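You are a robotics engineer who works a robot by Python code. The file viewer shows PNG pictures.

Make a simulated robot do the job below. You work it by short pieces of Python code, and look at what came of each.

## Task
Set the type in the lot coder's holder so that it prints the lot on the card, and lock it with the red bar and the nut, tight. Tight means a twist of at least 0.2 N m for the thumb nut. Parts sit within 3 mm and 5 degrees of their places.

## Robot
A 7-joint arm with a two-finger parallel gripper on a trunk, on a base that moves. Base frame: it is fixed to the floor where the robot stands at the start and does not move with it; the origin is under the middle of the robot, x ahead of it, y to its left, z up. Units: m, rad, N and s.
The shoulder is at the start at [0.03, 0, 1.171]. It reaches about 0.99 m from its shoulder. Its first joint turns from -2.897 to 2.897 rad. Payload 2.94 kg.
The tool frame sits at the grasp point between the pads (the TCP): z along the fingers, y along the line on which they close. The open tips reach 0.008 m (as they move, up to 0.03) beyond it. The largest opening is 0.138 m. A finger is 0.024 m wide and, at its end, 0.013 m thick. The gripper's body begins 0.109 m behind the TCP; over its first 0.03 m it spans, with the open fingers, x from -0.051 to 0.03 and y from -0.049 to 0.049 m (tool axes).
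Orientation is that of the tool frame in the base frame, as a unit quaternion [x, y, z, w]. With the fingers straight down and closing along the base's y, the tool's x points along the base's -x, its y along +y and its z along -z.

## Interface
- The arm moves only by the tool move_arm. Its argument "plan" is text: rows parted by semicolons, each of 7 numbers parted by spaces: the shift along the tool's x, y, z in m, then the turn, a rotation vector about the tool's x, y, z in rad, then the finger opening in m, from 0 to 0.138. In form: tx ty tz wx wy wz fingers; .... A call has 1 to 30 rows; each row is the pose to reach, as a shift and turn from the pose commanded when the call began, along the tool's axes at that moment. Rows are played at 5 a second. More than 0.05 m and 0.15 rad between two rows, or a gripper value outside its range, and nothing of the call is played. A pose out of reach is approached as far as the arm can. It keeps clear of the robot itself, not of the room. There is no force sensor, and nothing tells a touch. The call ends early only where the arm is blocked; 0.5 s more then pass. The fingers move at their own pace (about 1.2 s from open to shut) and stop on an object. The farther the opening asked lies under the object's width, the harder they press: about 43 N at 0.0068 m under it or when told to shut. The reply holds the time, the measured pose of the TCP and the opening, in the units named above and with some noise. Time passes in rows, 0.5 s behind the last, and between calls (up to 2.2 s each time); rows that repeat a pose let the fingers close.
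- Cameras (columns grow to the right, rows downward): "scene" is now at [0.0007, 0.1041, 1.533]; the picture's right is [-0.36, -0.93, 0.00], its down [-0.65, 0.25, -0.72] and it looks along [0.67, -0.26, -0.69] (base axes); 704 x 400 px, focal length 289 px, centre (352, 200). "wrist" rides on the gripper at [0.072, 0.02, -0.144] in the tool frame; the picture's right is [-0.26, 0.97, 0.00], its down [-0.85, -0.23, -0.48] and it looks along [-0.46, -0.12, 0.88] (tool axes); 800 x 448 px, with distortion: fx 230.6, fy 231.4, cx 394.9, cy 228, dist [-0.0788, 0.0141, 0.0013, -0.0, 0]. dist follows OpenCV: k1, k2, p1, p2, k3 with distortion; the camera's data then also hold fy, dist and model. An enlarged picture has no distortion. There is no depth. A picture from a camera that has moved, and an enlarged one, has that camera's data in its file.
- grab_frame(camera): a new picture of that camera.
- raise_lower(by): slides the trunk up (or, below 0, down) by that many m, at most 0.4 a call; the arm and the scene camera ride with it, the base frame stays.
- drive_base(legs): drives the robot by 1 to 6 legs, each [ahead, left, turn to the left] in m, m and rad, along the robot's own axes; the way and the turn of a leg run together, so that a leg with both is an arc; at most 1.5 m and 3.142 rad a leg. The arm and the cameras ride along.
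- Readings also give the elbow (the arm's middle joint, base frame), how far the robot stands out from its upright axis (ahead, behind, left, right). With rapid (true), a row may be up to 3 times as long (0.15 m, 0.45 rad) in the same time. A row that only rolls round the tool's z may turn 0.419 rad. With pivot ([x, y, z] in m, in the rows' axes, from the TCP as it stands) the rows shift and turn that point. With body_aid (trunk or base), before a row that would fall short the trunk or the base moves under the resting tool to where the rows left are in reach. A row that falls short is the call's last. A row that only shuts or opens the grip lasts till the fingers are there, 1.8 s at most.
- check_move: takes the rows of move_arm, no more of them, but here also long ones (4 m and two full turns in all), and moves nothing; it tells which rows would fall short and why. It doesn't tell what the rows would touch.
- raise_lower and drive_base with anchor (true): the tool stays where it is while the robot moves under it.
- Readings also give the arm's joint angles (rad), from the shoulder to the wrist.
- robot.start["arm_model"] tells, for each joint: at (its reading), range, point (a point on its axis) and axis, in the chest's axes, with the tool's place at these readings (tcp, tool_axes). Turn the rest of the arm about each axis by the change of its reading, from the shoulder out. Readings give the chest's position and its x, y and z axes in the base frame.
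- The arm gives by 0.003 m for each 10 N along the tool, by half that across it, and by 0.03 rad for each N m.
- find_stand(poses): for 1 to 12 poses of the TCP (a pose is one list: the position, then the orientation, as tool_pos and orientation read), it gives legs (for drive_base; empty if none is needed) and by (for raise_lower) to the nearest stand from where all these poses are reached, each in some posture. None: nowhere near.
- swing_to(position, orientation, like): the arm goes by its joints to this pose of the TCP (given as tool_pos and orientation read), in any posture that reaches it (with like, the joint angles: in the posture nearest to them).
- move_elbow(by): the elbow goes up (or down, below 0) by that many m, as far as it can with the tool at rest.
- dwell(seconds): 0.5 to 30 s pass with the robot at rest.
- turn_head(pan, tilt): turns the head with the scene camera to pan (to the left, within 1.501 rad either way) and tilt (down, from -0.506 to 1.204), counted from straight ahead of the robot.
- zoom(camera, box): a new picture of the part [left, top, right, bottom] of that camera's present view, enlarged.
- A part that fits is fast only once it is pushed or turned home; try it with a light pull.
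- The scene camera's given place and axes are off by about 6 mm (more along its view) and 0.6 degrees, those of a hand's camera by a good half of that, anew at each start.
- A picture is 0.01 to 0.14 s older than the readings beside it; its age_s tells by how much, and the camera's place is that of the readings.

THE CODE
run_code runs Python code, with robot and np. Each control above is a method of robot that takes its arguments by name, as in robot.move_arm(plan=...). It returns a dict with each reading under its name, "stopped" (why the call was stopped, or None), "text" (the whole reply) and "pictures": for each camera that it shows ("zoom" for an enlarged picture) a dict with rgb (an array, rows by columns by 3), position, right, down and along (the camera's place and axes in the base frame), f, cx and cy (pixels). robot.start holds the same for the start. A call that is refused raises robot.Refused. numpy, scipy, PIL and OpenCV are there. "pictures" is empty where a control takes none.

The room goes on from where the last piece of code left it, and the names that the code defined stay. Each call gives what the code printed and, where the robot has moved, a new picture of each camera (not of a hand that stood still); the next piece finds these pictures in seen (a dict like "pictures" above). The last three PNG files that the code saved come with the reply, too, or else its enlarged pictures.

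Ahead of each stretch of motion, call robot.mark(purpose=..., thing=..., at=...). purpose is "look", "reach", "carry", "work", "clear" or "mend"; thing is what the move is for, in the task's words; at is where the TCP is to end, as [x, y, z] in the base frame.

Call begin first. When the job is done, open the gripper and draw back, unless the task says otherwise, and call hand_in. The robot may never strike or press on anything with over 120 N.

Request:
begin()

```text
The code runs in /workdir/runs/start0.
t: 0.0
tool_pos: [0.1671, -0.4193, 1.248]
orientation: [0.0, 1.0, 0.0, 0.001]
opening: 0.1382
joint angles: [1.581, 0.169, 0.382, 1.513, -0.063, 1.471, -1.199]
elbow: [0.0398, -0.0912, 1.5196]
trunk travel left (down, up): [-0.392, 0.062]
robot x, y, heading: [0.0019, -0.0012, -0.003]
stands out: [0.283, 0.283, 0.283, 0.513]
chest position: [-0.0001, -0.0008, 1.1716]
chest axes: [[1.0, 0.0, 0.0], [0.0, 1.0, 0.0], [0.0, 0.0, 1.0]]
head pan, tilt: [-0.367, 0.764]
at 0 s; pictures: scene, wrist
```

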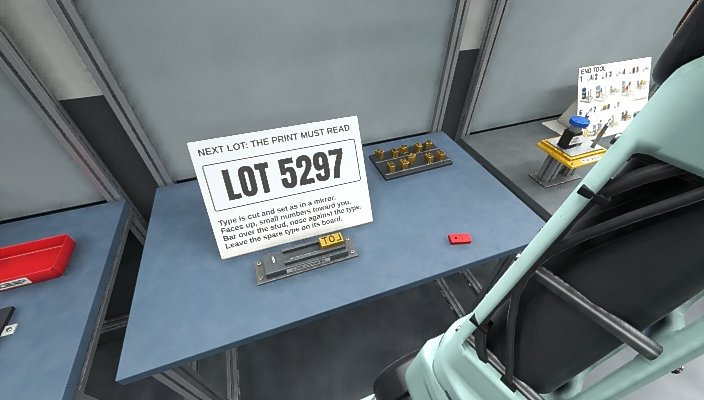

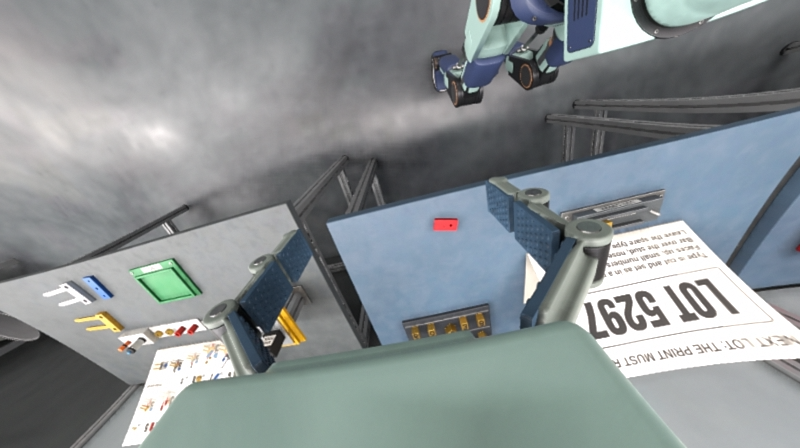

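```python
import json
print(robot.start.keys())
print(robot.start["arm_model"])
for k,v in robot.start["pictures"].items():
    print(k,{a:b for a,b in v.items() if a!='rgb'})
from PIL import Image
def save(p,name):
    Image.fromarray(p['rgb']).save(name)
z1=robot.zoom(camera="scene",box=[245,215,375,295])['pictures']['zoom']; save(z1,'z1.png')
z2=robot.zoom(camera="scene",box=[355,125,470,190])['pictures']['zoom']; save(z2,'z2.png')
z3=robot.zoom(camera="scene",box=[170,105,390,275])['pictures']['zoom']; save(z3,'z3.png')
print({a:b for a,b in z1.items() if a!='rgb'}, z1['rgb'].shape)
```

```text
dict_keys(['stopped', 'text', 't', 'tool_pos', 'orientation', 'opening', 'joint angles', 'elbow', 'trunk travel left (down, up)', 'robot x, y, heading', 'stands out', 'chest position', 'chest axes', 'head pan, tilt', 'pictures', 'arm_model'])
{'at': [1.58197, 0.16842, 0.38153, 1.5132, -0.06283, 1.47201, -1.19904], 'range': [[-2.86234, 2.86234], [-1.46608, 2.05949], [-2.56563, 2.56563], [0.03491, 2.56563], [-2.86234, 2.86234], [-2.00713, 2.00713], [-3.00197, 3.00197]], 'point': [[0.03, 0.0, -0.14], [0.03, 0.0, 0.0], [0.0298, -0.0181, 0.1065], [0.0417, -0.0918, 0.3496], [0.0814, -0.1996, 0.3725], [0.1674, -0.4202, 0.3491], [0.1674, -0.4202, 0.2791]], 'axis': [[0.0, 0.0, -1.0], [0.9999, -0.0112, 0.0], [-0.0019, -0.1677, 0.9858], [0.9321, 0.3567, 0.0624], [0.3614, -0.9272, -0.0985], [0.9317, 0.3632, -0.0001], [0.0, -0.0001, -1.0]], 'slides': [False, False, False, False, False, False, False], 'tcp': [0.1674, -0.4203, 0.0771], 'tool_axes': [[-1.0, 0.0, 0.0], [0.0, 1.0, -0.0001], [0.0, -0.0001, -1.0]]}
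scene {'position': array([7.000e-04, 1.041e-01, 1.533e+00]), 'right': array([-0.358 , -0.9337,  0.    ]), 'down': array([-0.6467,  0.2479, -0.7213]), 'along': array([ 0.6735, -0.2583, -0.6926]), 'f': 288.7, 'cx': 352.0, 'cy': 200.0, 'age_s': 0.049}
wrist {'position': array([ 0.0958, -0.4016,  1.3933]), 'right': array([ 0.2626,  0.9649, -0.0019]), 'down': array([ 0.8487, -0.2299,  0.4763]), 'along': array([ 0.4592, -0.1267, -0.8793]), 'f': 230.6, 'cx': 394.9, 'cy': 228.0, 'fy': 231.4, 'dist': array([-0.0788,  0.0141,  0.0013, -0.    ,  0.    ]), 'model': 'radial', 'age_s': 0.024}
{'position': array([7.000e-04, 1.041e-01, 1.533e+00]), 'right': array([-0.358 , -0.9337,  0.    ]), 'down': array([-0.6467,  0.2479, -0.7213]), 'along': array([ 0.6735, -0.2583, -0.6926]), 'f': 1443.3, 'cx': 562.0, 'cy': -75.0, 'age_s': 0.049} (400, 704, 3)
at 0 s; pictures: z1.png, z2.png, z3.png
```

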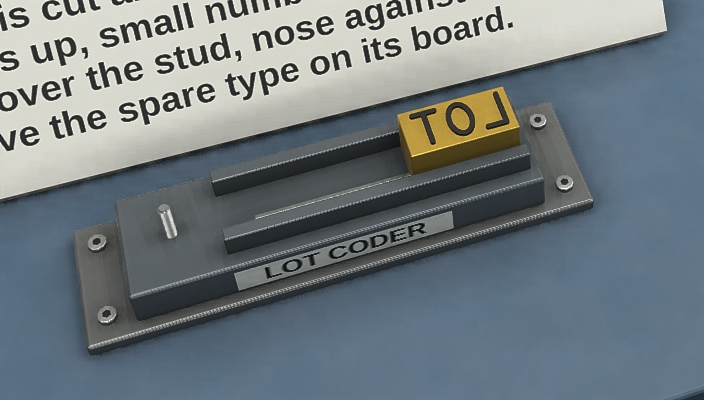

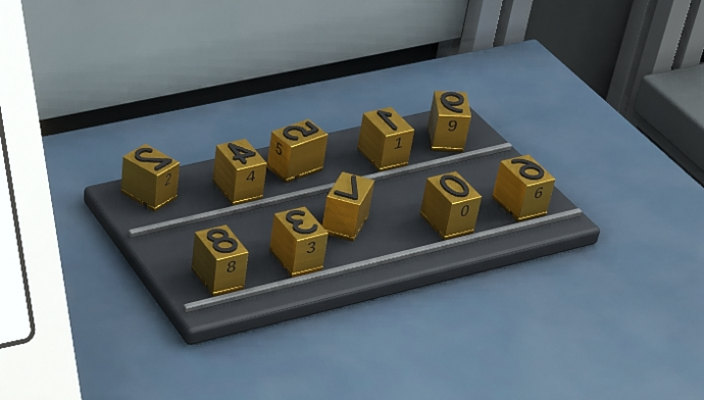

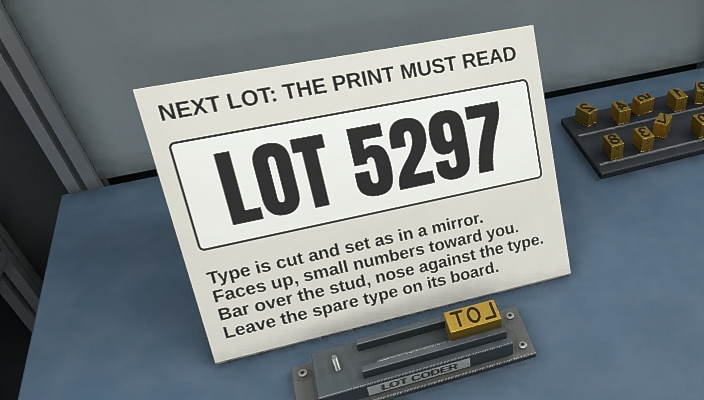

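```python
z4=robot.zoom(camera="scene",box=[425,215,495,260])['pictures']['zoom']; save(z4,'z1.png')
z5=robot.zoom(camera="scene",box=[330,110,570,290])['pictures']['zoom']; save(z5,'z2.png')
z6=robot.zoom(camera="wrist",box=[380,170,700,350])['pictures']['zoom']; save(z6,'z3.png')
```

```text
at 0 s; pictures: z1.png, z2.png, z3.png
```

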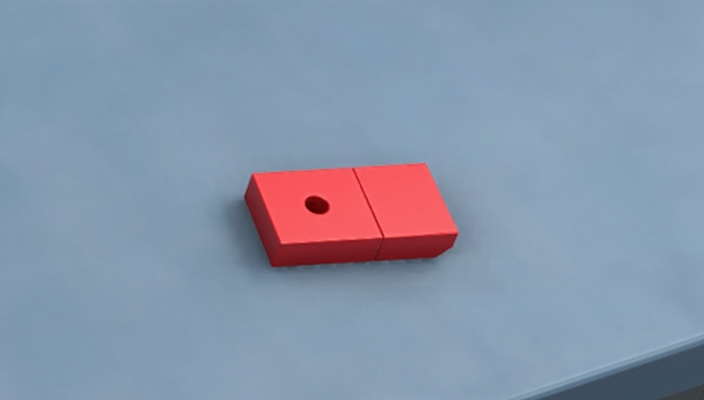

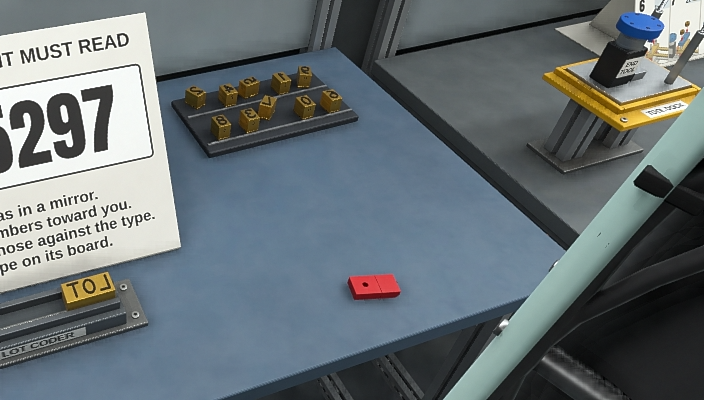

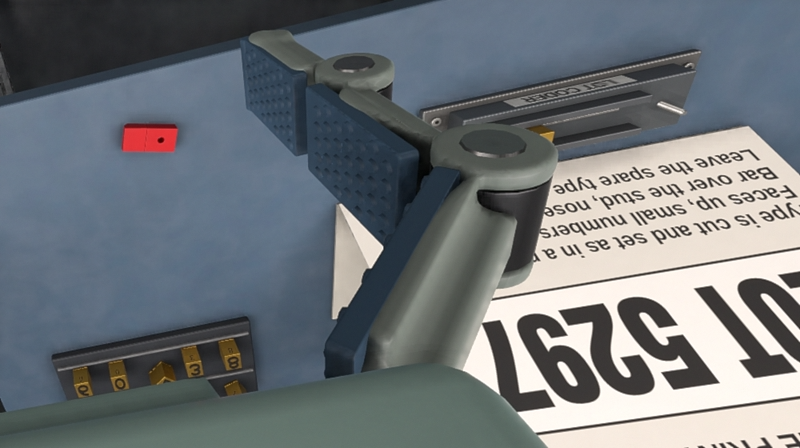

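```python
z4=robot.zoom(camera="scene",box=[90,170,400,400])['pictures']['zoom']; save(z4,'z1.png')
z5=robot.zoom(camera="scene",box=[0,190,200,400])['pictures']['zoom']; save(z5,'z2.png')
z6=robot.zoom(camera="wrist",box=[380,280,520,360])['pictures']['zoom']; save(z6,'z3.png')
```

```text
at 0 s; pictures: z1.png, z2.png, z3.png
```

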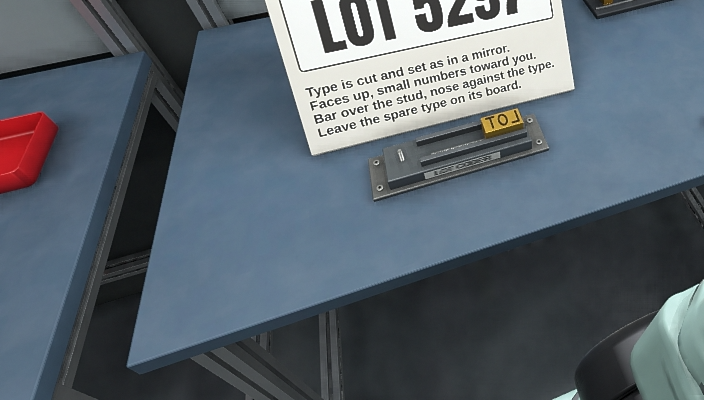

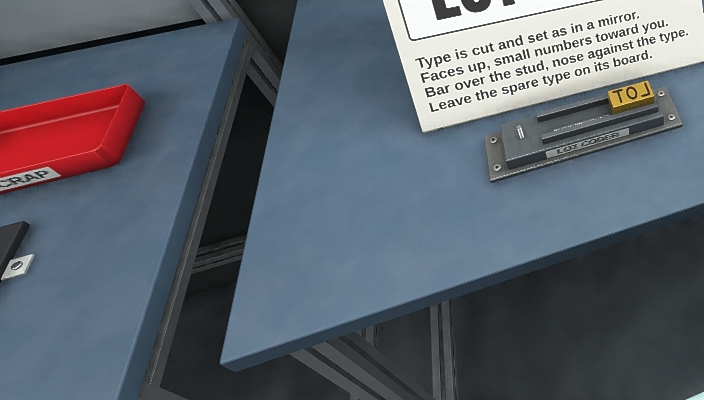

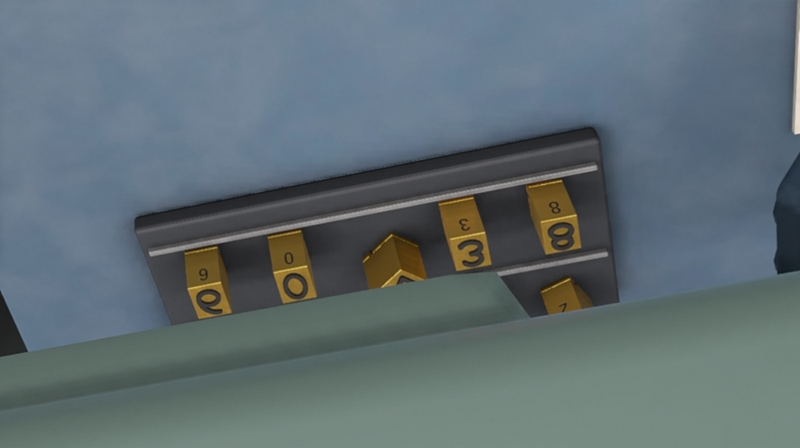

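```python
import cv2
from scipy.spatial.transform import Rotation as Rot
np.set_printoptions(precision=4,suppress=True)
def ray(p,u,v):
    if 'dist' in p and p.get('dist') is not None and np.any(np.array(p['dist'])!=0):
        K=np.array([[p['f'],0,p['cx']],[0,p.get('fy',p['f']),p['cy']],[0,0,1]])
        x,y=cv2.undistortPoints(np.array([[[u,v]]],float),K,np.array(p['dist'],float))[0,0]
    else:
        x=(u-p['cx'])/p['f']; y=(v-p['cy'])/p.get('fy',p['f'])
    d=x*np.array(p['right'])+y*np.array(p['down'])+np.array(p['along'])
    return np.array(p['position']),d/np.linalg.norm(d)
def onz(p,u,v,z):
    o,d=ray(p,u,v); return o+d*(z-o[2])/d[2]
def tri(*obs):
    A=np.zeros((3,3));b=np.zeros(3)
    for p,u,v in obs:
        o,d=ray(p,u,v);M=np.eye(3)-np.outer(d,d);A+=M;b+=M@o
    X=np.linalg.solve(A,b)
    res=[]
    for p,u,v in obs:
        o,d=ray(p,u,v);res.append(np.linalg.norm(np.cross(X-o,d)))
    return X,np.array(res)
def proj(p,X):
    X=np.array(X)-np.array(p['position'])
    x=X@p['right']/(X@p['along']);y=X@p['down']/(X@p['along'])
    if 'dist' in p and p.get('dist') is not None:
        k1,k2,p1,p2,k3=p['dist'];r2=x*x+y*y;s=1+k1*r2+k2*r2*r2+k3*r2**3
        x,y=x*s+2*p1*x*y+p2*(r2+2*x*x),y*s+p1*(r2+2*y*y)+2*p2*x*y
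    return np.array([p['cx']+p['f']*x,p['cy']+p.get('fy',p['f'])*y])
S0=robot.start['pictures']['scene'];W0=robot.start['pictures']['wrist']
print({a:b for a,b in z6.items() if a!='rgb'})
zb=robot.zoom(camera="scene",box=[425,215,495,260])['pictures']['zoom']
zw=robot.zoom(camera="wrist",box=[380,170,700,350])['pictures']['zoom']
print('hole',tri((zb,317,204),(zw,161,140)))
print('stud top',tri((z1,163,208),(zw,682,111)))
print('plate corner front left',tri((z1,88,349),(zw,700,50)))
print('board corner',tri((z2,190,340),(z6,597,129)))
print('board corner',tri((z2,599,234),(z6,136,217)))
print('8 top',tri((z2,220,239),(z6,561,236)))
print('0 top',tri((z2,453,184),(z6,295,287)))
print('card corner',tri((z3,217,362),(zw,749,127)))
```

```text
{'position': array([ 0.0958, -0.4016,  1.3933]), 'right': array([ 0.2626,  0.9649, -0.0019]), 'down': array([ 0.8487, -0.2299,  0.4763]), 'along': array([ 0.4592, -0.1267, -0.8793]), 'f': 1207.4, 'cx': 96.8, 'cy': -272.6, 'age_s': 0.024}
hole (array([ 0.3691, -0.3413,  0.9118]), array([0.0051, 0.0051]))
stud top (array([0.4545, 0.1382, 0.9459]), array([0.0005, 0.0005]))
plate corner front left (array([0.4208, 0.1888, 0.9007]), array([0.0001, 0.0001]))
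board corner (array([ 0.659 , -0.2705,  0.9106]), array([0.0036, 0.0036]))
board corner (array([ 0.6533, -0.5312,  0.9173]), array([0.0036, 0.0036]))
8 top (array([ 0.6966, -0.3043,  0.9441]), array([0.0036, 0.0036]))
0 top (array([ 0.6931, -0.4511,  0.948 ]), array([0.0048, 0.0048]))
card corner (array([0.5264, 0.2619, 0.9044]), array([0., 0.]))
at 0 s; pictures: 011_zoom.png, 012_zoom.png
```

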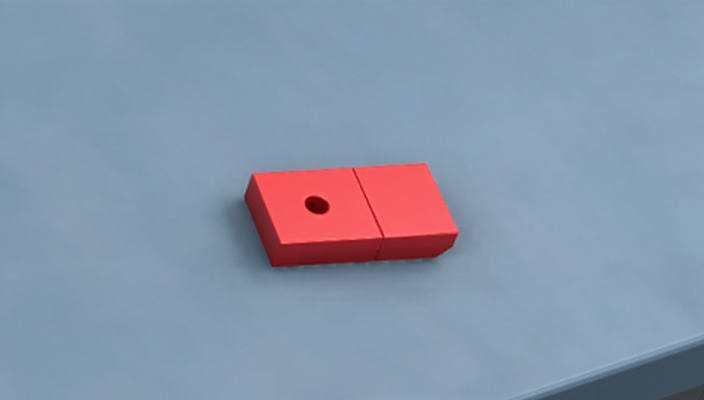

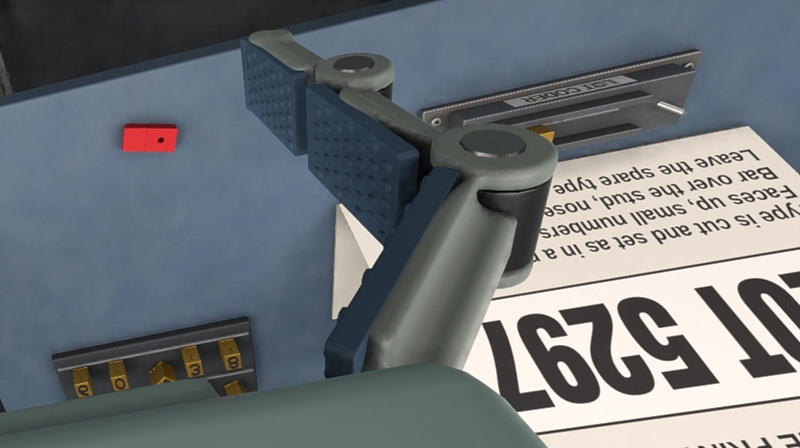

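```python
def ortho(p,x0,x1,y0,y1,z,res):
    # image up = +x, image left = +y
    xs=np.arange(x1,x0,-res);ys=np.arange(y1,y0,-res)
    X,Y=np.meshgrid(xs,ys,indexing='ij')
    P=np.stack([X,Y,np.full_like(X,z)],-1)-np.array(p['position'])
    d=P@p['along'];x=P@p['right']/d;y=P@p['down']/d
    if p.get('dist') is not None:
        k1,k2,p1,p2,k3=p['dist'];r2=x*x+y*y;s=1+k1*r2+k2*r2*r2+k3*r2**3
        x,y=x*s+2*p1*x*y+p2*(r2+2*x*x),y*s+p1*(r2+2*y*y)+2*p2*x*y
    u=(p['cx']+p['f']*x).astype(np.float32);v=(p['cy']+p.get('fy',p['f'])*y).astype(np.float32)
    u[d<=0]=-1
    return cv2.remap(np.ascontiguousarray(p['rgb']),u,v,cv2.INTER_CUBIC)
a=ortho(S0,0.2,1.0,-0.8,0.6,0.9,0.0015);b=ortho(W0,0.2,1.0,-0.8,0.6,0.9,0.0015)
Image.fromarray(np.vstack([a,b])).save('o.png')
for uv in [(116,380),(158,186),(442,131),(545,226)]: print(onz(S0,*uv,0.9))
print(onz(z3,217,362,0.9),onz(z3,570,274,0.9))
print(tri((S0,187,143),(W0,800,362)))
```

```text
[0.3126 0.4696 0.9   ]
[0.9107 0.4478 0.9   ]
[ 0.8725 -0.6365  0.9   ]
[ 0.3148 -0.6146  0.9   ]
[0.53   0.2629 0.9   ] [ 0.5095 -0.156   0.9   ]
(array([0.7232, 0.2654, 1.1432]), array([0.0049, 0.0049]))
at 0 s; pictures: o.png
```

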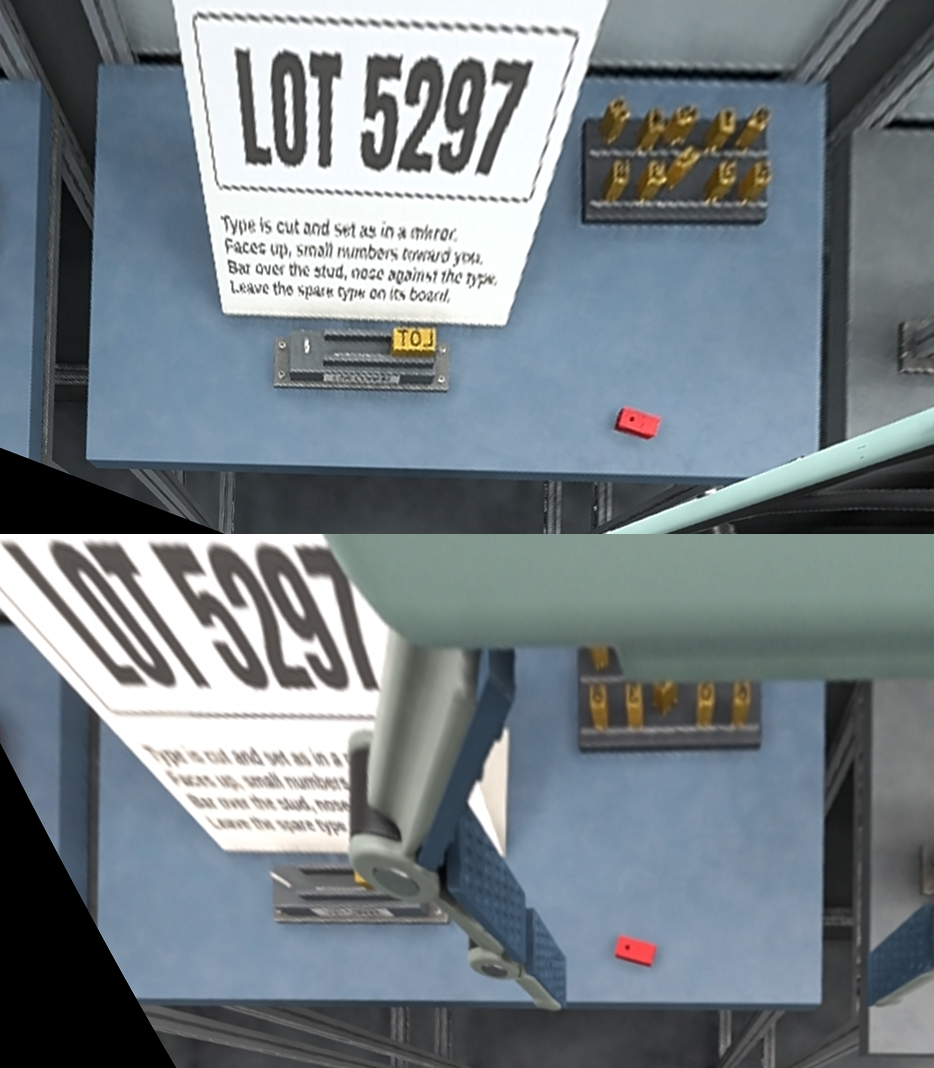

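```python
za=robot.zoom(camera="scene",box=[372,138,417,178])['pictures']['zoom']; 
zc=robot.zoom(camera="scene",box=[405,133,450,173])['pictures']['zoom']; 
Image.fromarray(np.vstack([za['rgb'],zc['rgb']])).save('z1.png')
zd=robot.zoom(camera="wrist",box=[380,0,800,230])['pictures']['zoom']; save(zd,'z2.png')
ze=robot.zoom(camera="scene",box=[330,250,600,400])['pictures']['zoom']; save(ze,'z3.png')
def quat_down(yaw):
    # yaw = base heading of tool x axis; fingers straight down
    x=np.array([np.cos(yaw),np.sin(yaw),0]);z=np.array([0,0,-1.]);y=np.cross(z,x)
    return Rot.from_matrix(np.stack([x,y,z],1))
for yaw in (np.pi/2,-np.pi/2):
    q=list(quat_down(yaw).as_quat())
    poses=[[0.77,-0.30,0.93]+q,[0.77,-0.51,0.93]+q,[0.77,-0.51,1.0]+q,[0.46,0.03,0.94]+q,[0.46,0.14,0.94]+q,[0.37,-0.35,0.91]+q]
    r=robot.find_stand(poses=poses);print(r['text'])
```

```text
legs: [[0.3, -0.225, 0.0]]
by: -0.3
legs: [[0.3, -0.225, 0.0]]
by: -0.3
at 0 s; pictures: scene, wrist, z1.png, z2.png, z3.png
```

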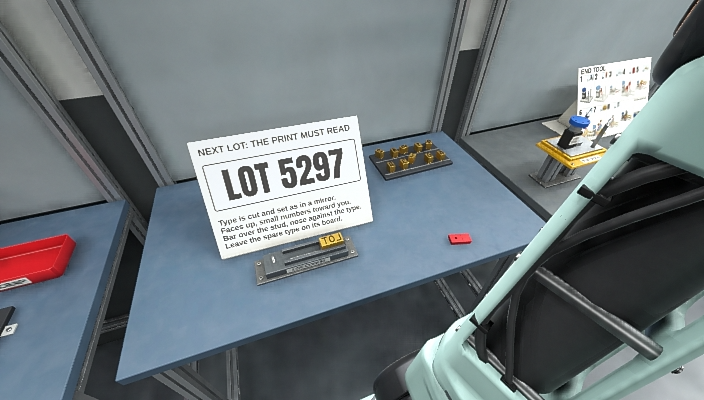

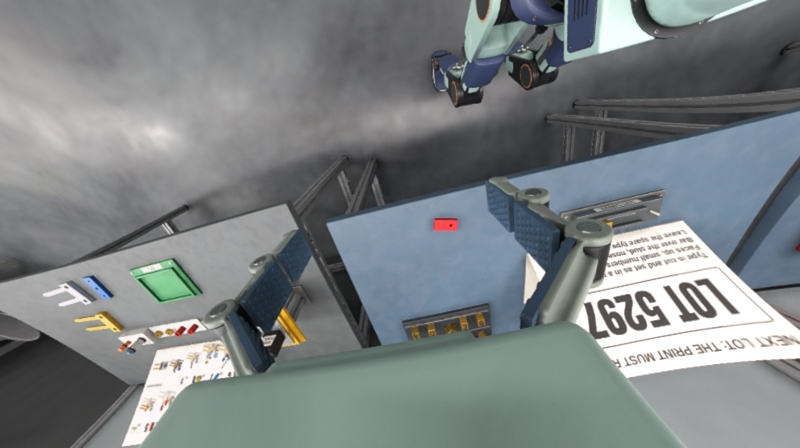

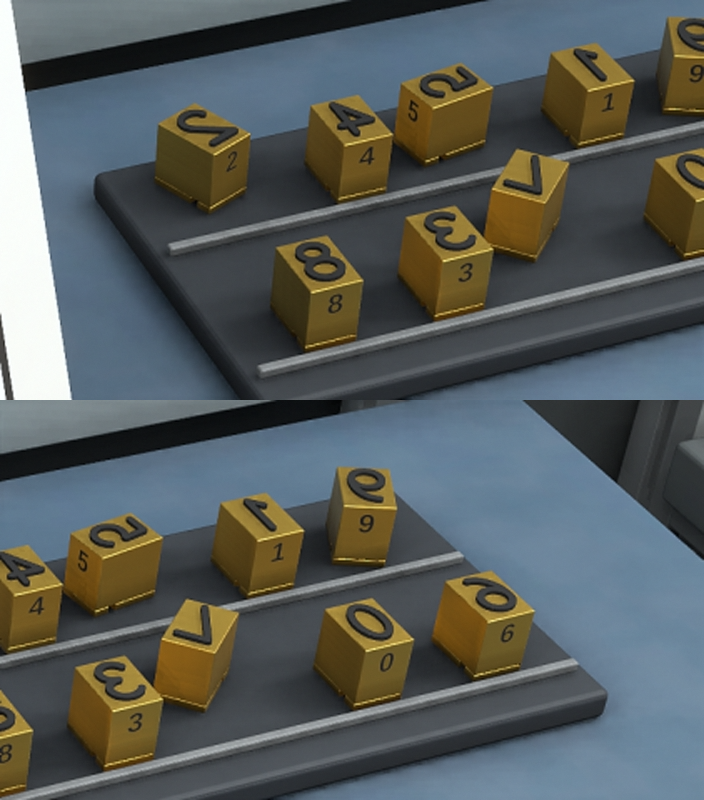

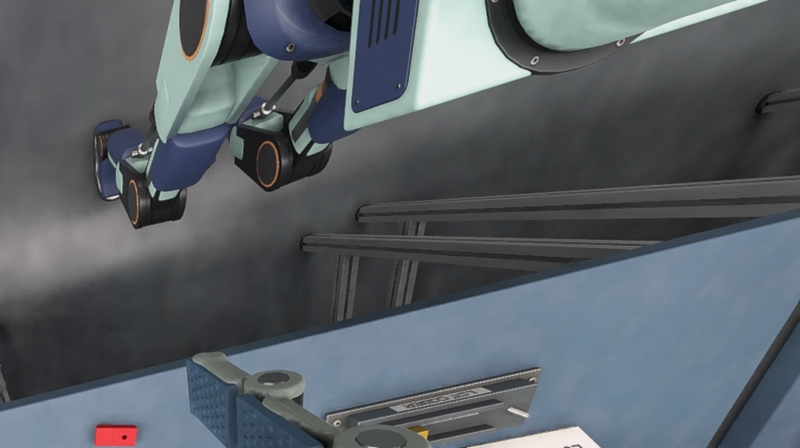

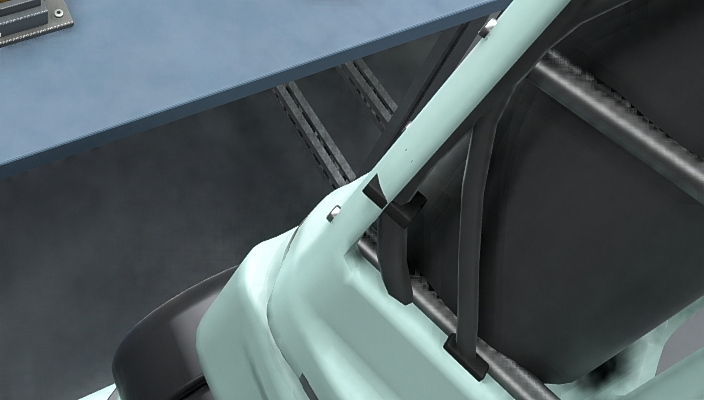

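```python
def ony(p,u,v,y):
    o,d=ray(p,u,v); return o+d*(y-o[1])/d[1]
for uv in [(346,130),(500,85),(535,73),(640,40),(770,0),(358,112),(408,98),(268,190),(140,228),(110,200),(100,125)]:
    o,d=ray(zd,*uv)
    print(uv,d,[ony(zd,*uv,y) for y in (-0.15,-0.1,0,0.1)])
for uv in [(305,243),(360,214),(760,103)]:
    print('leg foot',onz(zd,*uv,0))
for uv in [(345,158),(376,160),(186,206)]:
    print('leg foot',onz(W0,*uv,0))
zf=robot.zoom(camera="wrist",box=[400,0,680,157])['pictures']['zoom']; save(zf,'z2.png')
zg=robot.zoom(camera="wrist",box=[250,120,500,260])['pictures']['zoom']; save(zg,'z3.png')
```

```text
(346, 130) [ 0.0023  0.5503 -0.8349] [array([ 0.0968, -0.15  ,  1.0116]), array([ 0.097 , -0.1   ,  0.9357]), array([0.0975, 0.    , 0.784 ]), array([0.0979, 0.1   , 0.6323])]
(500, 85) [ 0.0051  0.6838 -0.7296] [array([ 0.0977, -0.15  ,  1.1248]), array([ 0.098 , -0.1   ,  1.0715]), array([0.0988, 0.    , 0.9648]), array([0.0995, 0.1   , 0.8581])]
(535, 73) [ 0.0035  0.7058 -0.7084] [array([ 0.0971, -0.15  ,  1.1408]), array([ 0.0973, -0.1   ,  1.0906]), array([ 0.0978, -0.    ,  0.9902]), array([0.0983, 0.1   , 0.8899])]
(640, 40) [ 0.0026  0.7596 -0.6503] [array([ 0.0967, -0.15  ,  1.1779]), array([ 0.0968, -0.1   ,  1.1351]), array([0.0972, 0.    , 1.0495]), array([0.0975, 0.1   , 0.9639])]
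(770, 0) [ 0.0025  0.8073 -0.5902] [array([ 0.0966, -0.15  ,  1.2094]), array([ 0.0967, -0.1   ,  1.1728]), array([0.097 , 0.    , 1.0997]), array([0.0973, 0.1   , 1.0266])]
(358, 112) [-0.0176  0.5616 -0.8272] [array([ 0.0879, -0.15  ,  1.0227]), array([ 0.0864, -0.1   ,  0.9491]), array([0.0832, 0.    , 0.8018]), array([0.0801, 0.1   , 0.6545])]
(408, 98) [-0.0147  0.6101 -0.7922] [array([ 0.0897, -0.15  ,  1.0666]), array([ 0.0885, -0.1   ,  1.0017]), array([0.0861, 0.    , 0.8719]), array([0.0837, 0.1   , 0.742 ])]
(268, 190) [ 0.0602  0.4534 -0.8893] [array([ 0.1292, -0.15  ,  0.8998]), array([ 0.1359, -0.1   ,  0.8017]), array([0.1491, 0.    , 0.6056]), array([0.1624, 0.1   , 0.4094])]
(140, 228) [ 0.0655  0.2306 -0.9708] [array([ 0.1672, -0.15  ,  0.3339]), array([ 0.1814, -0.1   ,  0.1234]), array([ 0.2098,  0.    , -0.2976]), array([ 0.2382,  0.1   , -0.7187])]
(110, 200) [-0.0026  0.1793 -0.9838] [array([ 0.0922, -0.15  ,  0.0129]), array([ 0.0915, -0.1   , -0.2615]), array([ 0.0901,  0.    , -0.8101]), array([ 0.0886,  0.1   , -1.3588])]
(100, 125) [-0.1315  0.1798 -0.9749] [array([-0.0882, -0.15  ,  0.0291]), array([-0.1248, -0.1   , -0.242 ]), array([-0.1979,  0.    , -0.7842]), array([-0.2711,  0.1   , -1.3264])]
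leg foot [0.3669 0.4227 0.    ]
leg foot [0.3278 0.5792 0.    ]
leg foot [0.333  1.5962 0.    ]
leg foot [ 0.2886 -0.7654  0.    ]
leg foot [ 0.3497 -0.5904  0.    ]
leg foot [ 0.2739 -1.9583  0.    ]
at 0 s; pictures: z2.png, z3.png
```

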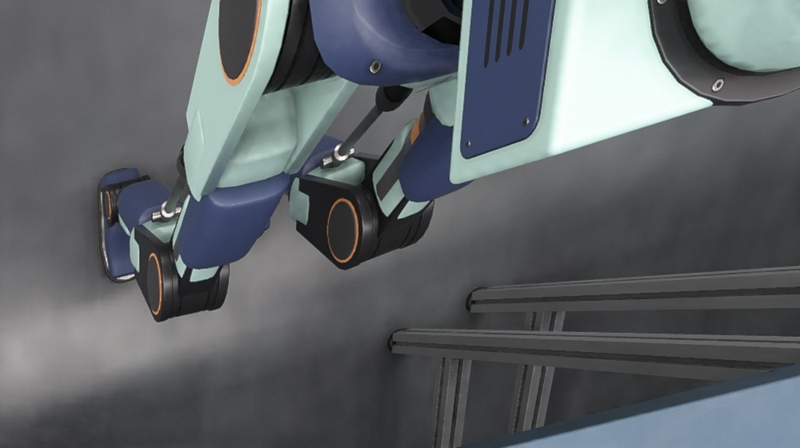

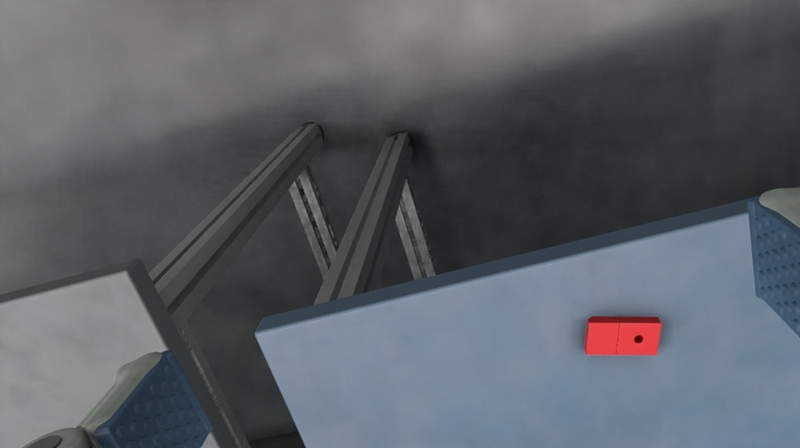

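```python
def grid(img,x0,x1,y0,y1,res,step=0.01,lab=2):
    img=img.copy()
    for i,x in enumerate(np.arange(np.ceil(x0/step)*step,x1,step)):
        r=int(round((x1-x)/res)); cv2.line(img,(0,r),(8,r),(0,255,0),1)
        if round(x/step)%lab==0: cv2.putText(img,'%.3f'%x,(10,r+4),cv2.FONT_HERSHEY_SIMPLEX,0.4,(0,255,0),1)
    for i,y in enumerate(np.arange(np.ceil(y0/step)*step,y1,step)):
        c=int(round((y1-y)/res)); cv2.line(img,(c,0),(c,8),(0,255,0),1)
        if round(y/step)%lab==0: cv2.putText(img,'%.2f'%y,(c-18,20),cv2.FONT_HERSHEY_SIMPLEX,0.4,(0,255,0),1)
    return img
def og(p,x0,x1,y0,y1,z,res,**k): return grid(ortho(p,x0,x1,y0,y1,z,res),x0,x1,y0,y1,res,**k)
Image.fromarray(og(z2,0.66,0.82,-0.54,-0.26,0.94,0.00025)).save('o1.png')
Image.fromarray(og(z1,0.40,0.52,-0.09,0.20,0.93,0.00025)).save('o2.png')
Image.fromarray(og(zb,0.33,0.42,-0.41,-0.30,0.912,0.0002)).save('o3.png')
```

```text
at 0 s; pictures: o1.png, o2.png, o3.png
```

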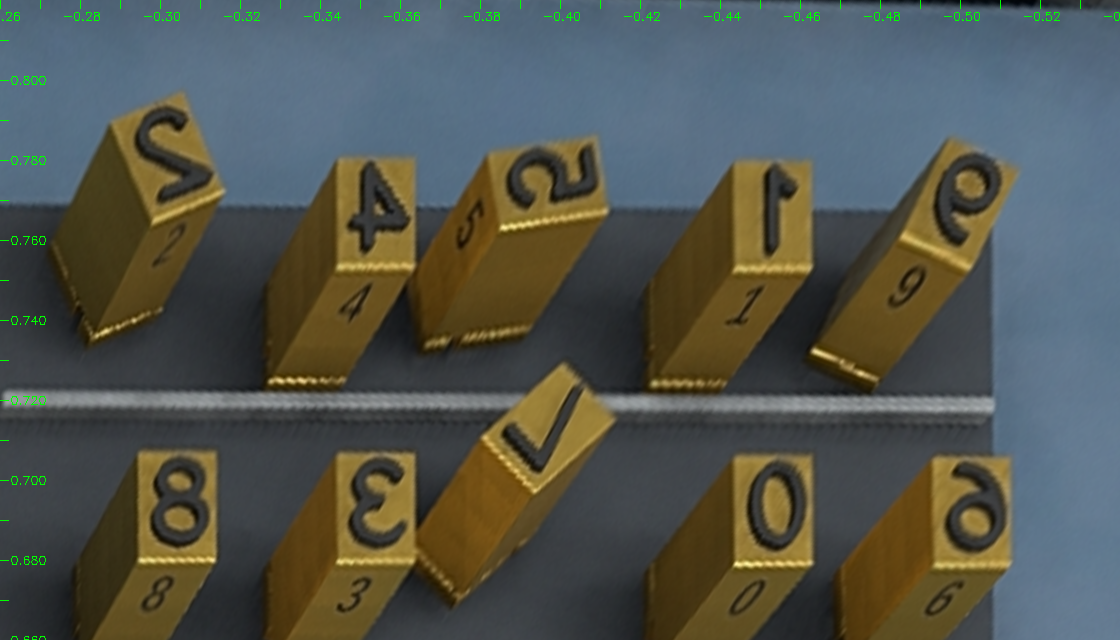

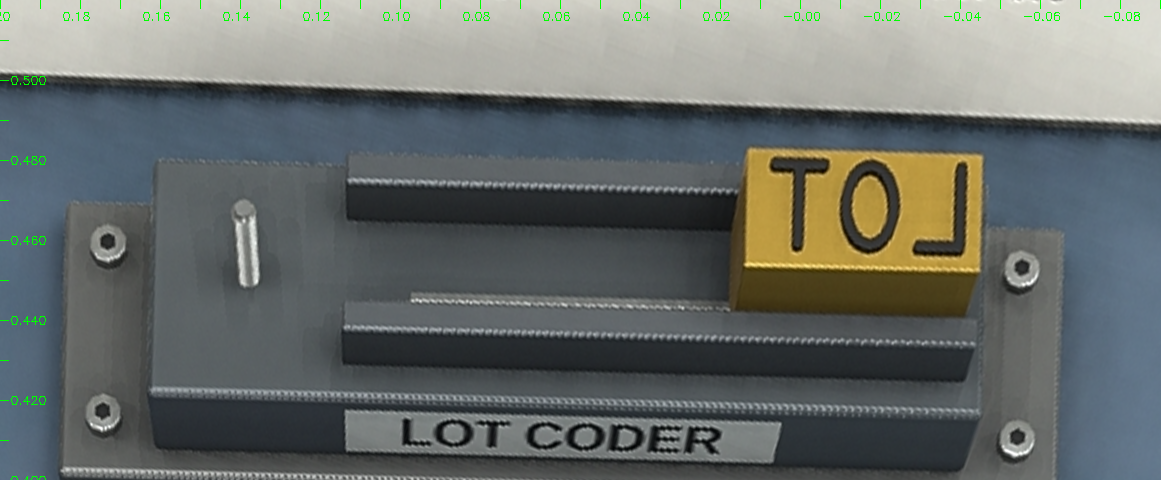

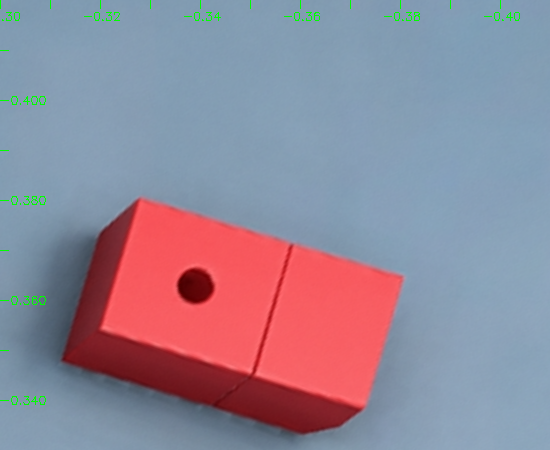

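```python
from scipy.optimize import least_squares
AM=robot.start['arm_model']
Q0=np.array(AM['at']);RNG=np.array(AM['range']);PT=np.array(AM['point']);AX=np.array(AM['axis']);AX/=np.linalg.norm(AX,axis=1)[:,None]
TCP0=np.array(AM['tcp']);TR0=np.array(AM['tool_axes']).T
def fk(q,full=False):
    R=np.eye(3);t=np.zeros(3);pts=[]
    for i in range(7):
        pts.append(R@PT[i]+t)
        Ri=Rot.from_rotvec(AX[i]*(q[i]-Q0[i])).as_matrix()
        t=R@(PT[i]-Ri@PT[i])+t;R=R@Ri
    if full: return R@TCP0+t,R@TR0,np.array(pts)
    return R@TCP0+t,R@TR0
def ik(p,Rm,chest,q0,w=0.003):
    def f(q):
        a,b=fk(q)
        return np.r_[a+chest-p,0.3*Rot.from_matrix(b@Rm.T).as_rotvec(),w*(q-q0)]
    s=least_squares(f,np.clip(q0,RNG[:,0]+1e-3,RNG[:,1]-1e-3),bounds=(RNG[:,0],RNG[:,1]))
    return s.x,np.linalg.norm(s.fun[:6])
D=np.deg2rad
for q4 in (0.035,0.3,0.5,0.8,2.5):
    q=Q0.copy();q[3]=q4;_,_,pts=fk(q,True);print(q4,np.linalg.norm(pts[5]-pts[1]))
T={'5':([0.772,-0.397,0.955],-171),'2':([0.781,-0.301,0.955],-67),'9':([0.771,-0.5,0.955],-116),'7':([0.713,-0.398,0.955],-138),'h':([0.455,0.0,0.965],-92),'h7':([0.457,0.09,0.965],88),'bar':([0.363,-0.34,0.93],-107),'stud':([0.458,0.138,0.96],-92)}
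for chest in ([0.10,-0.25,1.17],[0.12,-0.2,1.17],[0.12,-0.25,1.17]):
    print(chest)
    for k,(p,h) in T.items():
        az=np.arctan2(p[1]-chest[1],p[0]-chest[0]-0.03)
        q0=np.array([-az,0.8,0,1.4,0,1.0,0]);q0[6]=(D(-177)-(D(h)-az)+np.pi)%(2*np.pi)-np.pi
        q,e=ik(np.array(p),quat_down(D(h)).as_matrix(),np.array(chest),q0,w=0.001)
        print(k,q,round(e,4))
```

```text
0.035 0.7110730134525131
0.3 0.7122416925038475
0.5 0.7048505814686915
0.8 0.6806040857658807
2.5 0.28898593858314753
[0.1, -0.25, 1.17]
5 [ 0.2293  1.0103  0.0094  0.9625 -0.0087  1.1689 -0.3778] 0.0
2 [ 0.0829  0.9894  0.0097  1.0035 -0.009   1.1488 -2.0459] 0.0
9 [ 0.3744  1.1424  0.0074  0.7014 -0.0071  1.2977 -1.4863] 0.0
7 [ 0.2555  0.8298  0.0116  1.3134 -0.0103  0.9985 -0.9751] 0.0
h [-0.6448  0.3844  0.0128  2.0907 -0.0078  0.6665 -0.873 ] 0.0
h7 [-0.7942  0.5113  0.0132  1.8708 -0.0095  0.7595  2.4184] 0.0
bar [ 0.3919  0.2004  0.0245  2.5656 -0.0125  0.4016 -1.6303] 0.0117
stud [-0.8592  0.5976  0.0132  1.7335 -0.0103  0.8105 -0.6586] 0.0
[0.12, -0.2, 1.17]
5 [ 0.3113  0.9875  0.0097  1.0071 -0.009   1.147  -0.4592] 0.0
2 [ 0.1641  0.9414  0.0103  1.0973 -0.0094  1.103  -2.1259] 0.0
9 [ 0.4524  1.1517  0.0072  0.6829 -0.0069  1.3069 -1.5646] 0.0
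7 [ 0.3453  0.8171  0.0117  1.3378 -0.0103  0.9867 -1.0645] 0.0
h [-0.57    0.2931  0.0117  2.2409 -0.006   0.6077 -0.9497] 0.0
h7 [-0.7458  0.4095  0.0129  2.0482 -0.0082  0.684   2.3698] 0.0
bar [ 0.6016  0.2016  0.0211  2.5656 -0.0111  0.3921 -1.8446] 0.0079
stud [-0.821   0.4904  0.0134  1.927  -0.0096  0.7242 -0.6958] 0.0
[0.12, -0.25, 1.17]
5 [ 0.2373  0.9418  0.0103  1.0964 -0.0094  1.1034 -0.3839] 0.0
2 [ 0.0863  0.9222  0.0106  1.1347 -0.0096  1.0848 -2.0475] 0.0
9 [ 0.3864  1.0532  0.0088  0.878  -0.0083  1.2104 -1.496 ] 0.0
7 [ 0.2648  0.7787  0.0121  1.4113 -0.0105  0.9516 -0.983 ] 0.0
h [-0.6758  0.3528  0.0125  2.1435 -0.0072  0.6453 -0.8425] 0.0
h7 [-0.8255  0.4829  0.0132  1.9211 -0.0092  0.7377  2.4498] 0.0
bar [ 0.4304  0.1967  0.0321  2.5656 -0.0148  0.4357 -1.6591] 0.0254
stud [-0.8897  0.5702  0.0133  1.7836 -0.0102  0.7879 -0.6277] 0.0
at 0 s; pictures: none, as the robot has not moved
```

```python
HS0=[robot.zoom(camera="scene",box=b)['pictures']['zoom'] for b in ([250,228,367,294],)]
robot.mark(purpose="reach",thing="type 5",at=[0.277,-0.63,1.248])
r=robot.drive_base(legs=[[0.11,-0.21,0.0]]);print(r['text'])
robot.mark(purpose="look",thing="type board, holder and nut",at=list(r['tool_pos']))
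r=robot.turn_head(pan=0.0,tilt=0.85);print(r['text'])
```

```text
t: 2.5
tool_pos: [0.2765, -0.6266, 1.2479]
orientation: [0.003, 1.0, 0.001, 0.0]
opening: 0.1382
joint angles: [1.581, 0.169, 0.382, 1.513, -0.063, 1.473, -1.199]
elbow: [0.1527, -0.2993, 1.5219]
trunk travel left (down, up): [-0.392, 0.062]
robot x, y, heading: [0.1088, -0.2079, -0.004]
stands out: [0.283, 0.283, 0.283, 0.513]
chest position: [0.1103, -0.2063, 1.1711]
chest axes: [[1.0, -0.0045, 0.0001], [0.0045, 1.0, -0.0002], [-0.0001, 0.0002, 1.0]]
head pan, tilt: [-0.367, 0.764]
t: 3.8
tool_pos: [0.2767, -0.6271, 1.2477]
orientation: [0.003, 1.0, 0.001, 0.0]
opening: 0.1382
joint angles: [1.581, 0.169, 0.382, 1.513, -0.063, 1.471, -1.199]
elbow: [0.1527, -0.2993, 1.5219]
trunk travel left (down, up): [-0.392, 0.062]
robot x, y, heading: [0.109, -0.2082, -0.004]
stands out: [0.283, 0.283, 0.283, 0.513]
chest position: [0.1106, -0.2067, 1.1711]
chest axes: [[1.0, -0.0045, 0.0], [0.0045, 1.0, 0.0], [0.0, 0.0, 1.0]]
head pan, tilt: [0.0, 0.85]
at 4 s; pictures: scene, wrist, 022_zoom.png
```

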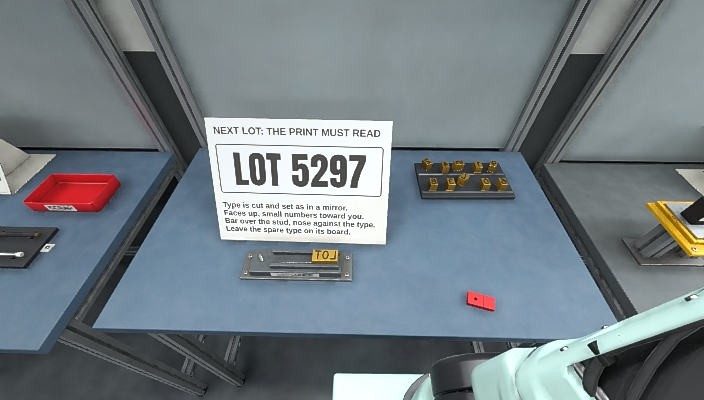

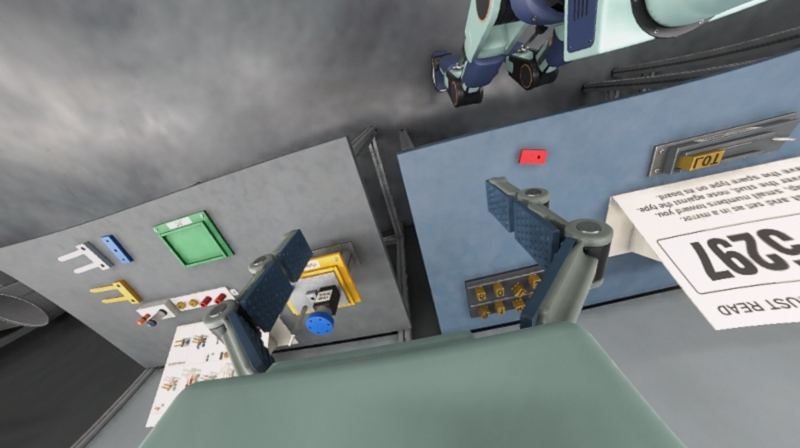

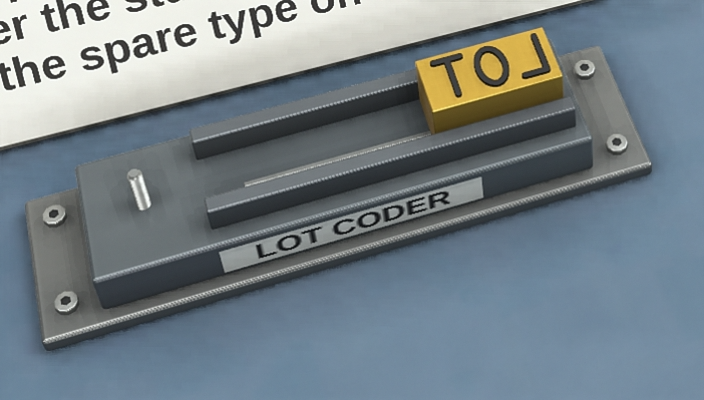

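```python
S1=seen['scene'];W1=seen['wrist']
def Z(cam,box): return robot.zoom(camera=cam,box=[int(b) for b in box])['pictures']['zoom']
a=Z('wrist',[560,170,800,330]);save(a,'z1.png')
b=Z('wrist',[630,100,800,195]);save(b,'z2.png'); HW1=b
c=Z('scene',[238,230,355,296]);save(c,'z3.png'); HS1=c
BS1=Z('scene',[407,145,524,211]); RS1=Z('scene',[425,268,542,334]); RW1=Z('wrist',[470,120,603,195]); BW1=Z('wrist',[450,255,583,330])
print(S1['position'],W1['position'])
```

```text
[ 0.1136 -0.0721  1.5259] [ 0.2042 -0.6084  1.3931]
at 4 s; pictures: z1.png, z2.png, z3.png
```

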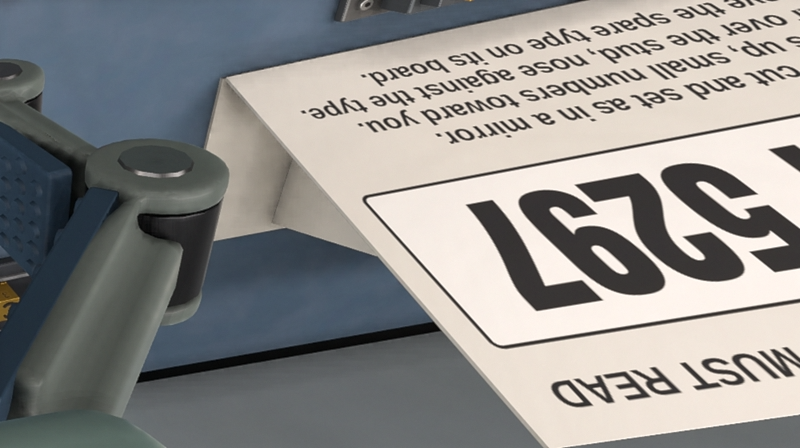

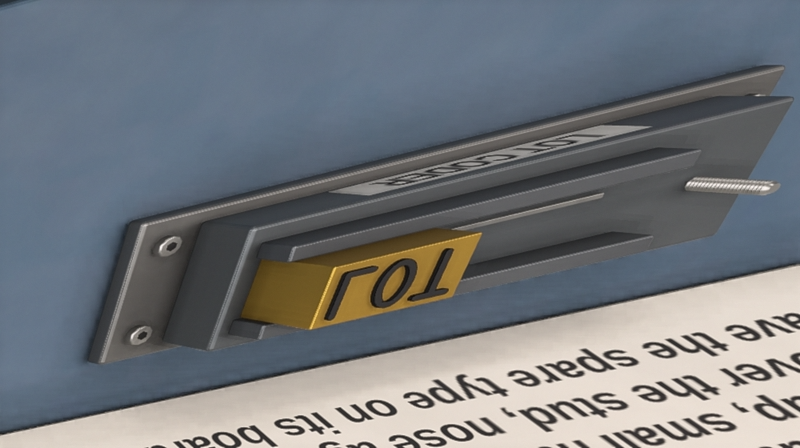

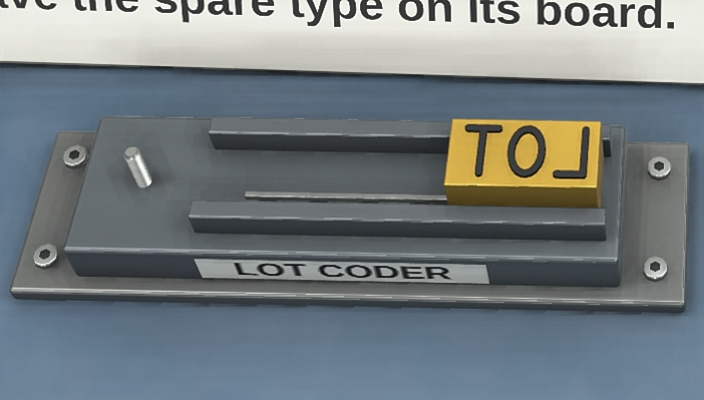

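```python
from scipy.spatial.transform import Slerp
def state():
    r=robot.grab_frame(camera='wrist');return r
rs=[state() for i in range(5)]
for r in rs: print(r['t'],r['tool_pos'],r['orientation'],r['opening'],r['pictures']['wrist']['position'],r['pictures']['wrist']['right'])
def cur(n=3):
    rs=[state() for i in range(n)]
    p=np.mean([r['tool_pos'] for r in rs],0)
    R=Rot.from_quat([r['orientation'] for r in rs]).mean()
    return p,R,rs[-1]['opening']
def rows_from(p0,R0,poses):
    out=[]
    for p,R,g in poses:
        t=R0.inv().apply(np.array(p)-p0);w=(R0.inv()*R).as_rotvec()
        out.append(' '.join('%.5f'%v for v in np.r_[t,w,g]))
    return '; '.join(out)
def line(p0,R0,g0,p1,R1,g1,vmax=0.045,wmax=0.14,ease=True,n=None):
    p0=np.array(p0,float);p1=np.array(p1,float)
    d=np.linalg.norm(p1-p0);rv=(R0.inv()*R1).as_rotvec();a=np.linalg.norm(rv)
    k=1.25 if ease else 1.0
    if n is None: n=max(1,int(np.ceil(k*max(d/vmax,a/wmax))))
    out=[]
    for i in range(1,n+1):
        s=i/n
        if ease: s=0.5*s+0.5*(3*s*s-2*s**3)
        out.append((p0+s*(p1-p0),R0*Rot.from_rotvec(rv*s),g0+(g1-g0)*min(1,i/n*1.5)))
    return out
def heading(R): 
    x=R.apply([1,0,0]);return np.rad2deg(np.arctan2(x[1],x[0]))
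p0,R0,g0=cur()
poses=line(p0,R0,0.138,[0.770,-0.397,1.02],quat_down(D(-171)),0.037)
plan=rows_from(p0,R0,poses);print(len(poses))
print(robot.check_move(plan=plan)['text'])
```

```text
Traceback (most recent call last):
  File "code12", line 6, in <module>
    for r in rs: print(r['t'],r['tool_pos'],r['orientation'],r['opening'],r['pictures']['wrist']['position'],r['pictures']['wrist']['right'])
                       ~^^^^^
KeyError: 't'
at 4 s; pictures: none, as the robot has not moved
```

```python
print(rs[0].keys(), rs[0]['text'])
for r_ in rs: print(r_['pictures']['wrist']['position'],r_['pictures']['wrist']['right'],r_['pictures']['wrist']['along'])
def rows_from(p0,R0,poses):
    out=[]
    for p,R,g in poses:
        t=R0.inv().apply(np.array(p)-p0);w=(R0.inv()*R).as_rotvec()
        out.append(' '.join('%.5f'%v for v in np.r_[t,w,g]))
    return '; '.join(out)
def line(p0,R0,g0,p1,R1,g1,vmax=0.045,wmax=0.14,ease=True,n=None):
    p0=np.array(p0,float);p1=np.array(p1,float)
    d=np.linalg.norm(p1-p0);rv=(R0.inv()*R1).as_rotvec();a=np.linalg.norm(rv)
    k=1.25 if ease else 1.0
    if n is None: n=max(1,int(np.ceil(k*max(d/vmax,a/wmax))))
    out=[]
    for i in range(1,n+1):
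        s=i/n
        if ease: s=0.5*s+0.5*(3*s*s-2*s**3)
        out.append((p0+s*(p1-p0),R0*Rot.from_rotvec(rv*s),g0+(g1-g0)*min(1,i/n*1.5)))
    return out
def heading(R): 
    x=R.apply([1,0,0]);return np.rad2deg(np.arctan2(x[1],x[0]))
p0=np.array([0.2766,-0.6269,1.2478]);R0=Rot.from_quat([0.003,1.0,0.001,0.0])
poses=line(p0,R0,0.138,[0.770,-0.397,1.02],quat_down(D(-171)),0.037)
plan=rows_from(p0,R0,poses);print(len(poses))
print(robot.check_move(plan=plan)['text'])
```

```text
dict_keys(['stopped', 'text', 'taken', 'pictures']) taken
[ 0.2042 -0.6084  1.3931] [ 0.2663  0.9639 -0.0007] [ 0.4593 -0.1275 -0.8791]
[ 0.2042 -0.6084  1.3931] [ 0.2663  0.9639 -0.0007] [ 0.4593 -0.1275 -0.8791]
[ 0.2042 -0.6084  1.3931] [ 0.2663  0.9639 -0.0007] [ 0.4593 -0.1275 -0.8791]
[ 0.2042 -0.6084  1.3931] [ 0.2663  0.9639 -0.0007] [ 0.4593 -0.1275 -0.8791]
[ 0.2042 -0.6084  1.3931] [ 0.2663  0.9639 -0.0007] [ 0.4593 -0.1275 -0.8791]
17
every row is in reach
at 4 s; pictures: scene, wrist
```

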